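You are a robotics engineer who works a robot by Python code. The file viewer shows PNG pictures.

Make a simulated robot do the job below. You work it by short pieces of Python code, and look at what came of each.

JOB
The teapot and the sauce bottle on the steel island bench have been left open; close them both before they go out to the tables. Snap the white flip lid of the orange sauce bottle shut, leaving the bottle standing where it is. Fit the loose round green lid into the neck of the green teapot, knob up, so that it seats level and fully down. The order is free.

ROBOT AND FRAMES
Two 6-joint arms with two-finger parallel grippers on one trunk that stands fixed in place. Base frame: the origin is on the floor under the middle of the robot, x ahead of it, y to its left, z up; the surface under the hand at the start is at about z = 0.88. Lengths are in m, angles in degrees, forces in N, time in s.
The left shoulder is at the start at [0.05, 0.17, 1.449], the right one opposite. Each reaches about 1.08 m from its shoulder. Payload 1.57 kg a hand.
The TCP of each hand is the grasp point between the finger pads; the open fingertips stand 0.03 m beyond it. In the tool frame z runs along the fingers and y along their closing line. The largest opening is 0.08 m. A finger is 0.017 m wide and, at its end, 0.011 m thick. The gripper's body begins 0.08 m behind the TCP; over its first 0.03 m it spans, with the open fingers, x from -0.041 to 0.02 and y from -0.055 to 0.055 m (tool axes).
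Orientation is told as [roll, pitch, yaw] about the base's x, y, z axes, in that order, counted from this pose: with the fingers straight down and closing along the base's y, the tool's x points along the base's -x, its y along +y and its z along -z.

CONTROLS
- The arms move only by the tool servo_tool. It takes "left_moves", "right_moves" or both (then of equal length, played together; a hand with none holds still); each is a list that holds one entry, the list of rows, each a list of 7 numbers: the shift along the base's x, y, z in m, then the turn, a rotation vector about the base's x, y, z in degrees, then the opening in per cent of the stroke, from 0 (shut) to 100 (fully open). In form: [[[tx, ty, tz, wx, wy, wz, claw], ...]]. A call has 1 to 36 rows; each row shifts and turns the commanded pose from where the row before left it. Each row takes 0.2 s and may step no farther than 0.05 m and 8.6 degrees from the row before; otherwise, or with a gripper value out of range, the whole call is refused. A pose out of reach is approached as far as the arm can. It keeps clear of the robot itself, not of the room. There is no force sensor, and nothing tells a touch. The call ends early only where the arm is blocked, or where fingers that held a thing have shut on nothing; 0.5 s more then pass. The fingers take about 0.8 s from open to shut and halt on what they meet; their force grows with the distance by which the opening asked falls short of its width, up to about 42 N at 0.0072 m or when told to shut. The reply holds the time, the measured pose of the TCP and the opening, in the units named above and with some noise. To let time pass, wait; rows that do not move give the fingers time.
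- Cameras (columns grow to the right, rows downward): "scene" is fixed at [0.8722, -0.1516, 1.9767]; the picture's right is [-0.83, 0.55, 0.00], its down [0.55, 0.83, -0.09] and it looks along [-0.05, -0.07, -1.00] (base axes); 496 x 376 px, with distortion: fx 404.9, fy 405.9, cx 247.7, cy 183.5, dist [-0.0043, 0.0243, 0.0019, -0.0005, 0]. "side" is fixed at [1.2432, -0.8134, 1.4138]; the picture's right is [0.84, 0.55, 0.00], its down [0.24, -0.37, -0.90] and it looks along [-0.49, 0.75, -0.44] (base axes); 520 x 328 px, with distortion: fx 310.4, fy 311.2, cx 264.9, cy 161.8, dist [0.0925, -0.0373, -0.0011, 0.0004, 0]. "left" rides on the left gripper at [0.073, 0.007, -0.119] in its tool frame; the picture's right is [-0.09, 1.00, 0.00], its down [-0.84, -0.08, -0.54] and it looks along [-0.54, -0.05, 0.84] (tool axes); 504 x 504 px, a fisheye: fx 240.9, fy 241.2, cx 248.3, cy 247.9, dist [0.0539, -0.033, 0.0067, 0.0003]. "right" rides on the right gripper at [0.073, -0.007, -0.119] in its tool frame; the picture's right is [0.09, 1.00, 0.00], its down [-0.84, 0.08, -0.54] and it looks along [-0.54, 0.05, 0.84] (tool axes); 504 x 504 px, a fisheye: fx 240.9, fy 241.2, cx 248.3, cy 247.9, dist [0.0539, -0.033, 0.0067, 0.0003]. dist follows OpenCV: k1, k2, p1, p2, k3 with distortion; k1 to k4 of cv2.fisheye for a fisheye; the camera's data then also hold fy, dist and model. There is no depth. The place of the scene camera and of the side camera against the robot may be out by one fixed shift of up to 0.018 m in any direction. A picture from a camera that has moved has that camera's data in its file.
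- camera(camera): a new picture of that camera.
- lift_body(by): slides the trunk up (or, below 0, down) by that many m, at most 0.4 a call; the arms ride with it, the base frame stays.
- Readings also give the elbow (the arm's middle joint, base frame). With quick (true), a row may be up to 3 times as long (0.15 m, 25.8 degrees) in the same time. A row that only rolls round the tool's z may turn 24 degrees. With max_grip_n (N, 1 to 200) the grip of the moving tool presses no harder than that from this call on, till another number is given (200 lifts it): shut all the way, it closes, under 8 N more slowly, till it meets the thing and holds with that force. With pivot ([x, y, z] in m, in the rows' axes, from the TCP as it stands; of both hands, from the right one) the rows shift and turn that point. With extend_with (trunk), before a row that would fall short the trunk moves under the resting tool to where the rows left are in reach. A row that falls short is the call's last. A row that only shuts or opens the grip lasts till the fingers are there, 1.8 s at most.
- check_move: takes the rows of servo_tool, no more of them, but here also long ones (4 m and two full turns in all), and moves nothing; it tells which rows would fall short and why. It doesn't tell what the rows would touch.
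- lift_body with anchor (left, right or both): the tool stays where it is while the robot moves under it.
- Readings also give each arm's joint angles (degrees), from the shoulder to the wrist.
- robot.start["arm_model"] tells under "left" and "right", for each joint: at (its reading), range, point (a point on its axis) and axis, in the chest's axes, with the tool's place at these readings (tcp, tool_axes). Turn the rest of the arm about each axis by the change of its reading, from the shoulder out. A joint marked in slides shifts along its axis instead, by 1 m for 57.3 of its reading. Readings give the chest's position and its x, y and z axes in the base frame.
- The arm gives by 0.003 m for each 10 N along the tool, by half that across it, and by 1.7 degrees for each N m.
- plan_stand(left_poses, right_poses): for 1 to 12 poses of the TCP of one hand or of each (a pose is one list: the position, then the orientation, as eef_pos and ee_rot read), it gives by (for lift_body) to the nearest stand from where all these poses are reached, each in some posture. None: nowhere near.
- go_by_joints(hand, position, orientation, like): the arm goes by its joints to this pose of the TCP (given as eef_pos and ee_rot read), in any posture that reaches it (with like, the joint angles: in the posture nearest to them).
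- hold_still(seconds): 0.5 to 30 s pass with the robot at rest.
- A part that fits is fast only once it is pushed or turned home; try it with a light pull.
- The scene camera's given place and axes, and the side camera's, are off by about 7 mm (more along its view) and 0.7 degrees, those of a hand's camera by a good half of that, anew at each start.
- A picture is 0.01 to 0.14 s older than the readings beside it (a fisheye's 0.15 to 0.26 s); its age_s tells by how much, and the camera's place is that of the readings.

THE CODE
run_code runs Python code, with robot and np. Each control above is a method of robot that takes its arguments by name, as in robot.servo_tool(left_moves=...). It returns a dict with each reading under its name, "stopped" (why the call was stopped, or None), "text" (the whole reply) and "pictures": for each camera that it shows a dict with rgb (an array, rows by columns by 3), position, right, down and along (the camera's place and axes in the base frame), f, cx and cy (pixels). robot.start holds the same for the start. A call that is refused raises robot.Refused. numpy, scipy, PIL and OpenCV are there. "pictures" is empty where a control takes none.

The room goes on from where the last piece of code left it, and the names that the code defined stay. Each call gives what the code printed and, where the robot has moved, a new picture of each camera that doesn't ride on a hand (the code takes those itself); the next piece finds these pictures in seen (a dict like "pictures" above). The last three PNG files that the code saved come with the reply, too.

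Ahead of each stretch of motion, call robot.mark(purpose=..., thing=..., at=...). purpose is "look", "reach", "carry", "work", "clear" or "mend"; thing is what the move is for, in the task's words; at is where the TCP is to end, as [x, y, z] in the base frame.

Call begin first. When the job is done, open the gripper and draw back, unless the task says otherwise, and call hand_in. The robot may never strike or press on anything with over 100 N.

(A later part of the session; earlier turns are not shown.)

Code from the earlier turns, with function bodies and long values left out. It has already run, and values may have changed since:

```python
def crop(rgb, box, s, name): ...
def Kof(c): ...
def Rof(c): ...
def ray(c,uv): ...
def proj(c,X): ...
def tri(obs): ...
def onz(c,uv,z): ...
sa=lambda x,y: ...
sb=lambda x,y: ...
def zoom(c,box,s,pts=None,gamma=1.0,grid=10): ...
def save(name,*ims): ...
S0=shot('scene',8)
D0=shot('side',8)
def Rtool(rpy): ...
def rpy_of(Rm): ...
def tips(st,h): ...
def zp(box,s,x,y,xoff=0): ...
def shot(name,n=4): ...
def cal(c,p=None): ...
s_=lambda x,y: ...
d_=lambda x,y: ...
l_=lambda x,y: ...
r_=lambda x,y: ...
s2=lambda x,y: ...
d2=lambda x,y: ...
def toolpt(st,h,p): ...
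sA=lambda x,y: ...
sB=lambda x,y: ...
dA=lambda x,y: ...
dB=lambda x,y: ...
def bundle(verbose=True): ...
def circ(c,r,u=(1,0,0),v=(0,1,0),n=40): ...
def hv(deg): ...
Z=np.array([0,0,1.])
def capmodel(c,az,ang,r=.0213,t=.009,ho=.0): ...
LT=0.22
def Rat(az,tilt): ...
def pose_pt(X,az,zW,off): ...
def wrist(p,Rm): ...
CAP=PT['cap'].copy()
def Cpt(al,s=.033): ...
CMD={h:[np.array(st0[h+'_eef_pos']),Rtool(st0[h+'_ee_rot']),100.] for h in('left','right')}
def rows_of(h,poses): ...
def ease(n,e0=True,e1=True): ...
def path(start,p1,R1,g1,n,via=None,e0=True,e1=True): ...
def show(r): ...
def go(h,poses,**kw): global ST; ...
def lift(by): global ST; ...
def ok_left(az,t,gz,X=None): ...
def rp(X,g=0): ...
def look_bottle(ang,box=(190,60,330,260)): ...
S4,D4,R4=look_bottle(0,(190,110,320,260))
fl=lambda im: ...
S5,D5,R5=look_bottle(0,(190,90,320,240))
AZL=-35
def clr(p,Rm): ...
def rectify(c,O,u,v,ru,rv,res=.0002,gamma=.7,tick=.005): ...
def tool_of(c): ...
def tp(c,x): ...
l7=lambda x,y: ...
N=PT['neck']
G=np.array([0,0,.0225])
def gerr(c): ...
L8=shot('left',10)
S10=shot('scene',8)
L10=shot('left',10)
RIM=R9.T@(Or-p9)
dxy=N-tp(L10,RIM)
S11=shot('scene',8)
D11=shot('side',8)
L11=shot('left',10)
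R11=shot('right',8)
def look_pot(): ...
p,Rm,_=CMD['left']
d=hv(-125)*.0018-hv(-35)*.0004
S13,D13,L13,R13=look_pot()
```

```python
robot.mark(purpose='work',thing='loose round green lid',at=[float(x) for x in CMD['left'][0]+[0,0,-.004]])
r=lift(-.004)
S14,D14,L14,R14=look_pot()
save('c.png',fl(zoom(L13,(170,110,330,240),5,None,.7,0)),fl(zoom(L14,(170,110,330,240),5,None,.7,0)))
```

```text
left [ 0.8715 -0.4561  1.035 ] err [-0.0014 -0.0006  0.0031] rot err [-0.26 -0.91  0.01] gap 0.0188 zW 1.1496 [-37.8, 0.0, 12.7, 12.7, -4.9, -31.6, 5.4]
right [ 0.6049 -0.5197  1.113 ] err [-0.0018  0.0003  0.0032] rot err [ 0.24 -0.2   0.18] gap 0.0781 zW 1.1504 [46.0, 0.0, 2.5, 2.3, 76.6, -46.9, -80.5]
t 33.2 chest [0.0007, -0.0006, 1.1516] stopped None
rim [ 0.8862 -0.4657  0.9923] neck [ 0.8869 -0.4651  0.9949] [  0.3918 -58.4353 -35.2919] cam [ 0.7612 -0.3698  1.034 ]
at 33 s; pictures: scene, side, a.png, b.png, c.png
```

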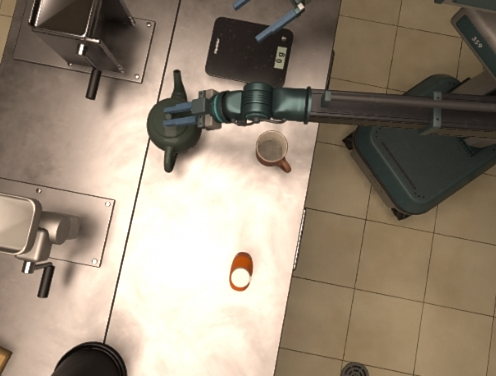

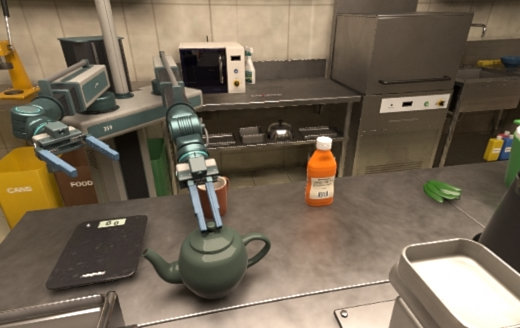

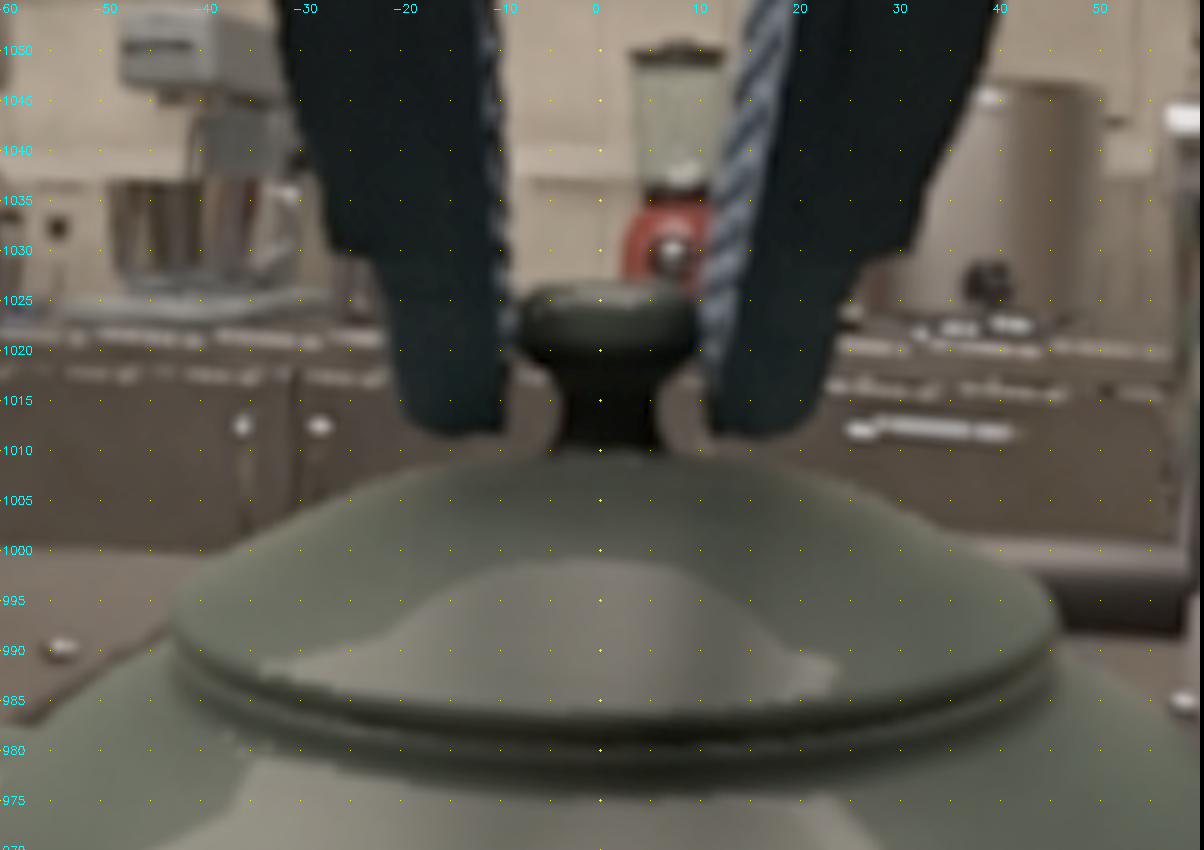

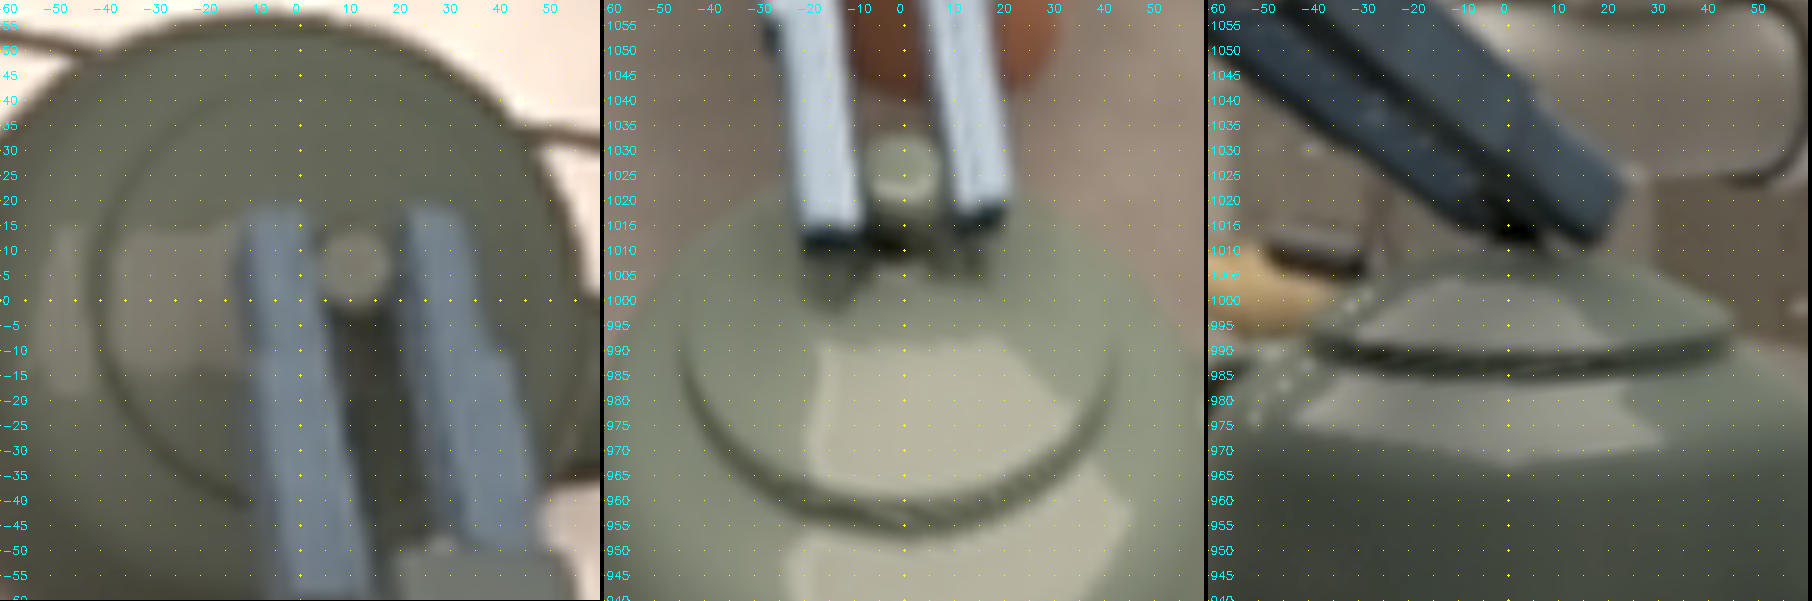

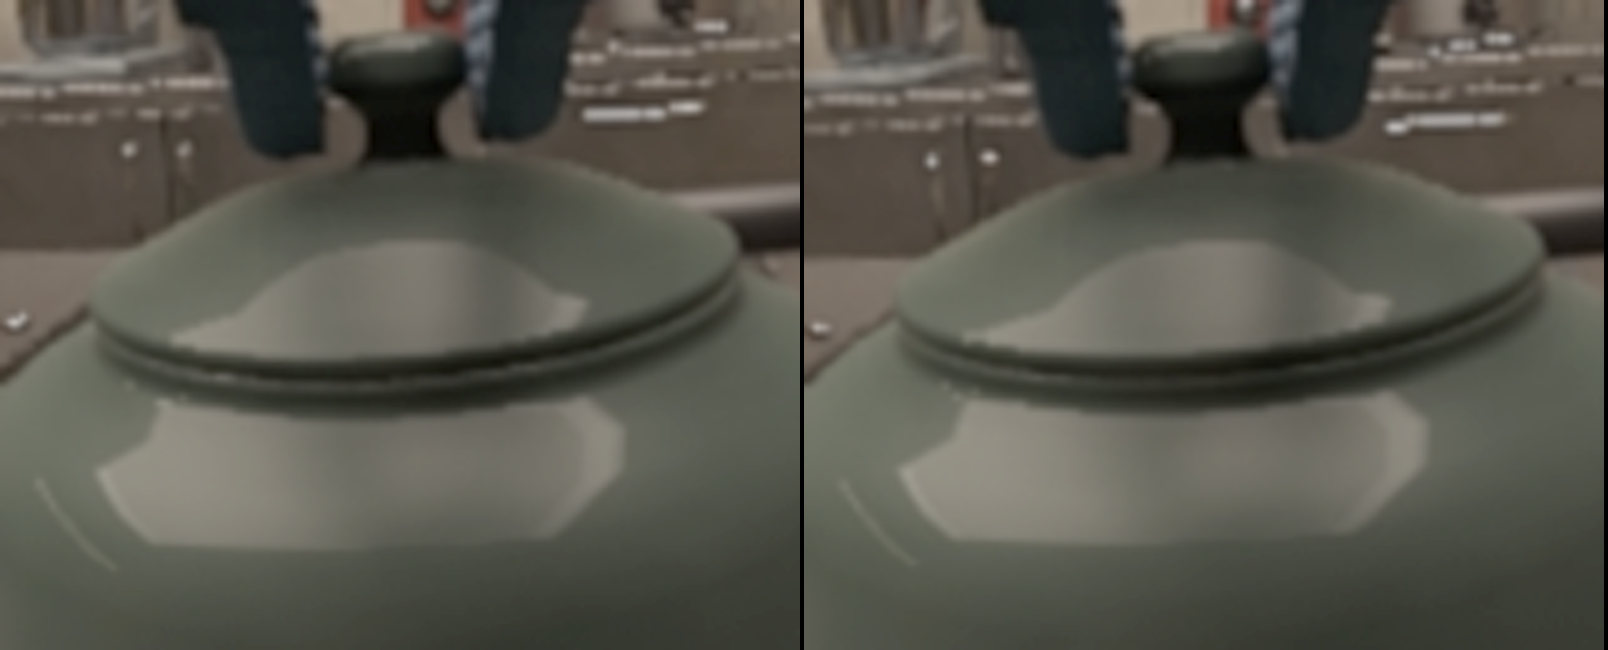

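```python
p,Rm,_=CMD['left']; W=wrist(p,Rm); Xg=p+Rm@G
p1,R1_,_=pose_pt(Xg+Z*.003,AZL,W[2],G)
Re=Rat(AZL,74); pe=W-hv(AZL)*.2+Re[:,2]*LT
robot.mark(purpose='clear',thing='loose round green lid',at=[float(x) for x in pe])
ps=[[p1,R1_,0],[p1,R1_,60]]+path([p1,R1_,60],pe,Re,100,8)
r=go('left',ps)
S15=shot('scene',8);D15=shot('side',8);L15=shot('left',8);R15=shot('right',8)
N0=np.array([N[0],N[1],0])
save('a.png',rectify(L15,N0,hv(-125),Z,(-.06,.06),(.94,1.06),.0002),rectify(D15,N0,hv(45),Z,(-.06,.06),(.94,1.06),.0002),rectify(R15,N0,hv(-82),Z,(-.06,.06),(.94,1.06),.0002))
save('b.png',zoom(D0,(130,115,400,305),3,None,.9,0),zoom(D15,(130,115,400,305),3,None,.9,0))
C0=np.array([CAP[0],CAP[1],0])
save('c.png',zoom(S0,(130,10,310,335),2,None,.9,0),zoom(S15,(130,10,310,335),2,None,.9,0),rectify(L15,C0,hv(-60),Z,(-.05,.05),(1.01,1.13),.0002),rectify(R15,C0,hv(-45),Z,(-.05,.05),(1.01,1.13),.0002))
```

```text
left [ 0.7285 -0.3552  1.088 ] err [-0.0014  0.0002 -0.0008] rot err [ 0.08 -0.18 -0.12] gap 0.0777 zW 1.1483 [-38.6, 0.0, 7.0, 7.0, -12.5, -16.2, 12.9]
right [ 0.6053 -0.5191  1.1118] err [-0.0014  0.0009  0.002 ] rot err [ 0.23 -0.4   0.08] gap 0.0781 zW 1.1485 [46.0, 0.0, 2.5, 2.3, 76.9, -46.8, -80.8]
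t 35.9 chest [0.0013, -0.0015, 1.1493] stopped None
at 36 s; pictures: scene, side, a.png, b.png, c.png
```

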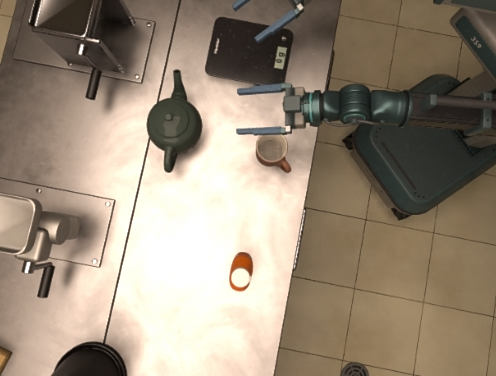

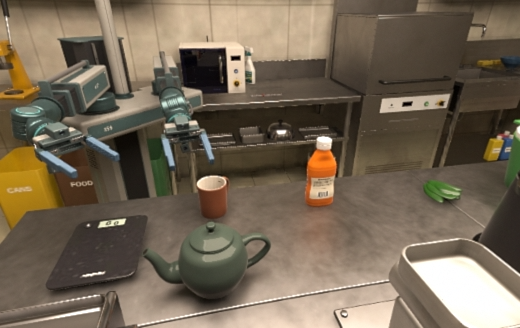

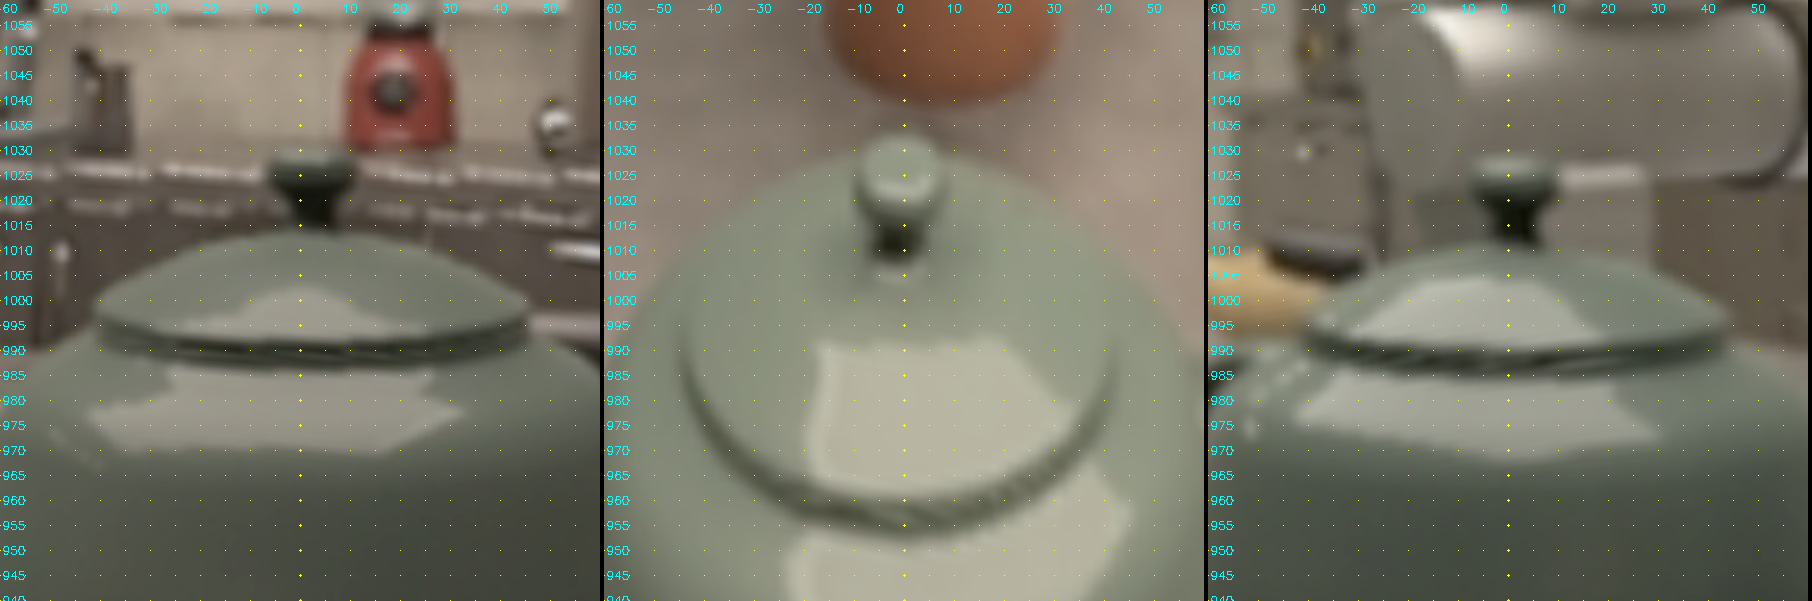

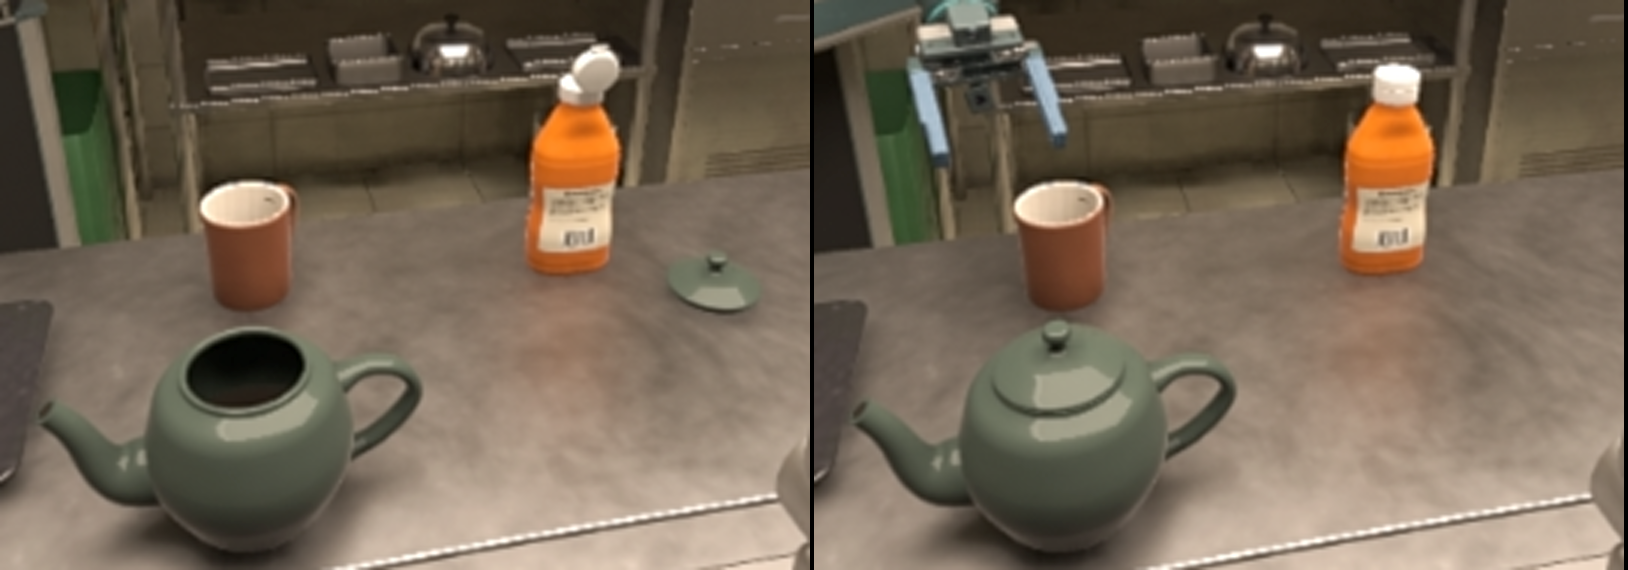

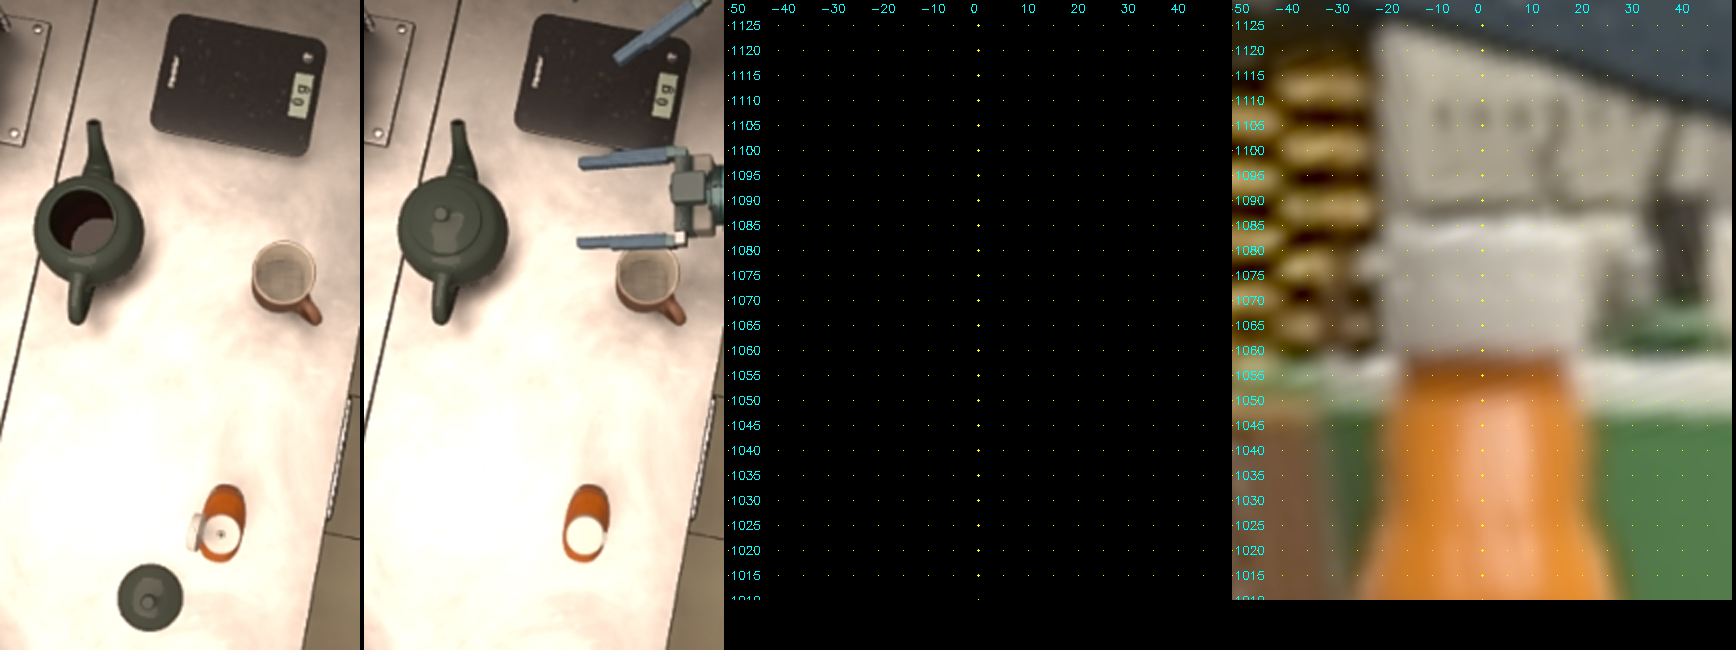

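```python
def azof(c,X): d=X-cal(c)['position']; return np.degrees(np.arctan2(d[1],d[0]))
save('a.png',*[rectify(c,C0,hv(azof(c,CAP)-90),Z,(-.03,.03),(1.04,1.10),.0001,gamma=1.) for c in(R4,R5,L10)])
```

```text
at 36 s; pictures: a.png
```

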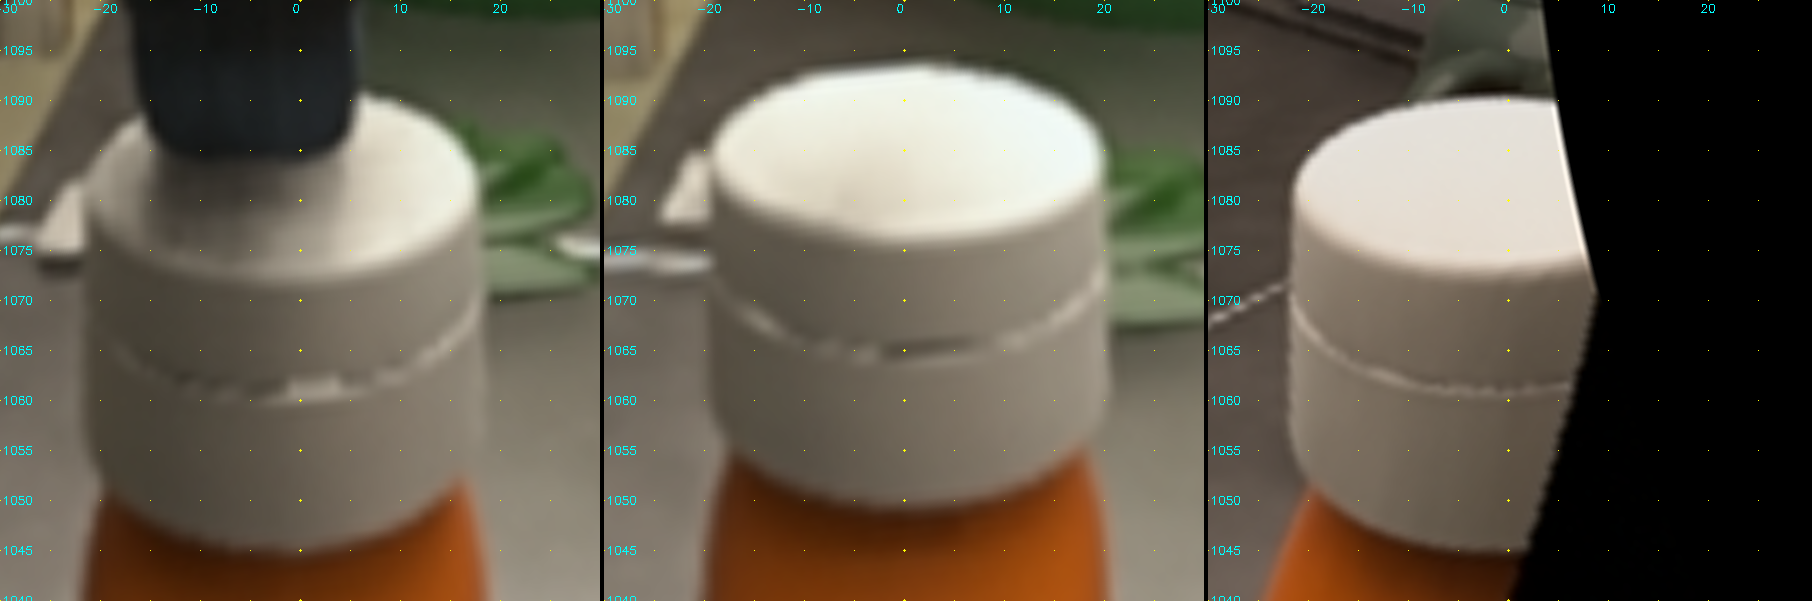

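Request:
hand_in()

```text
Handed in.
```

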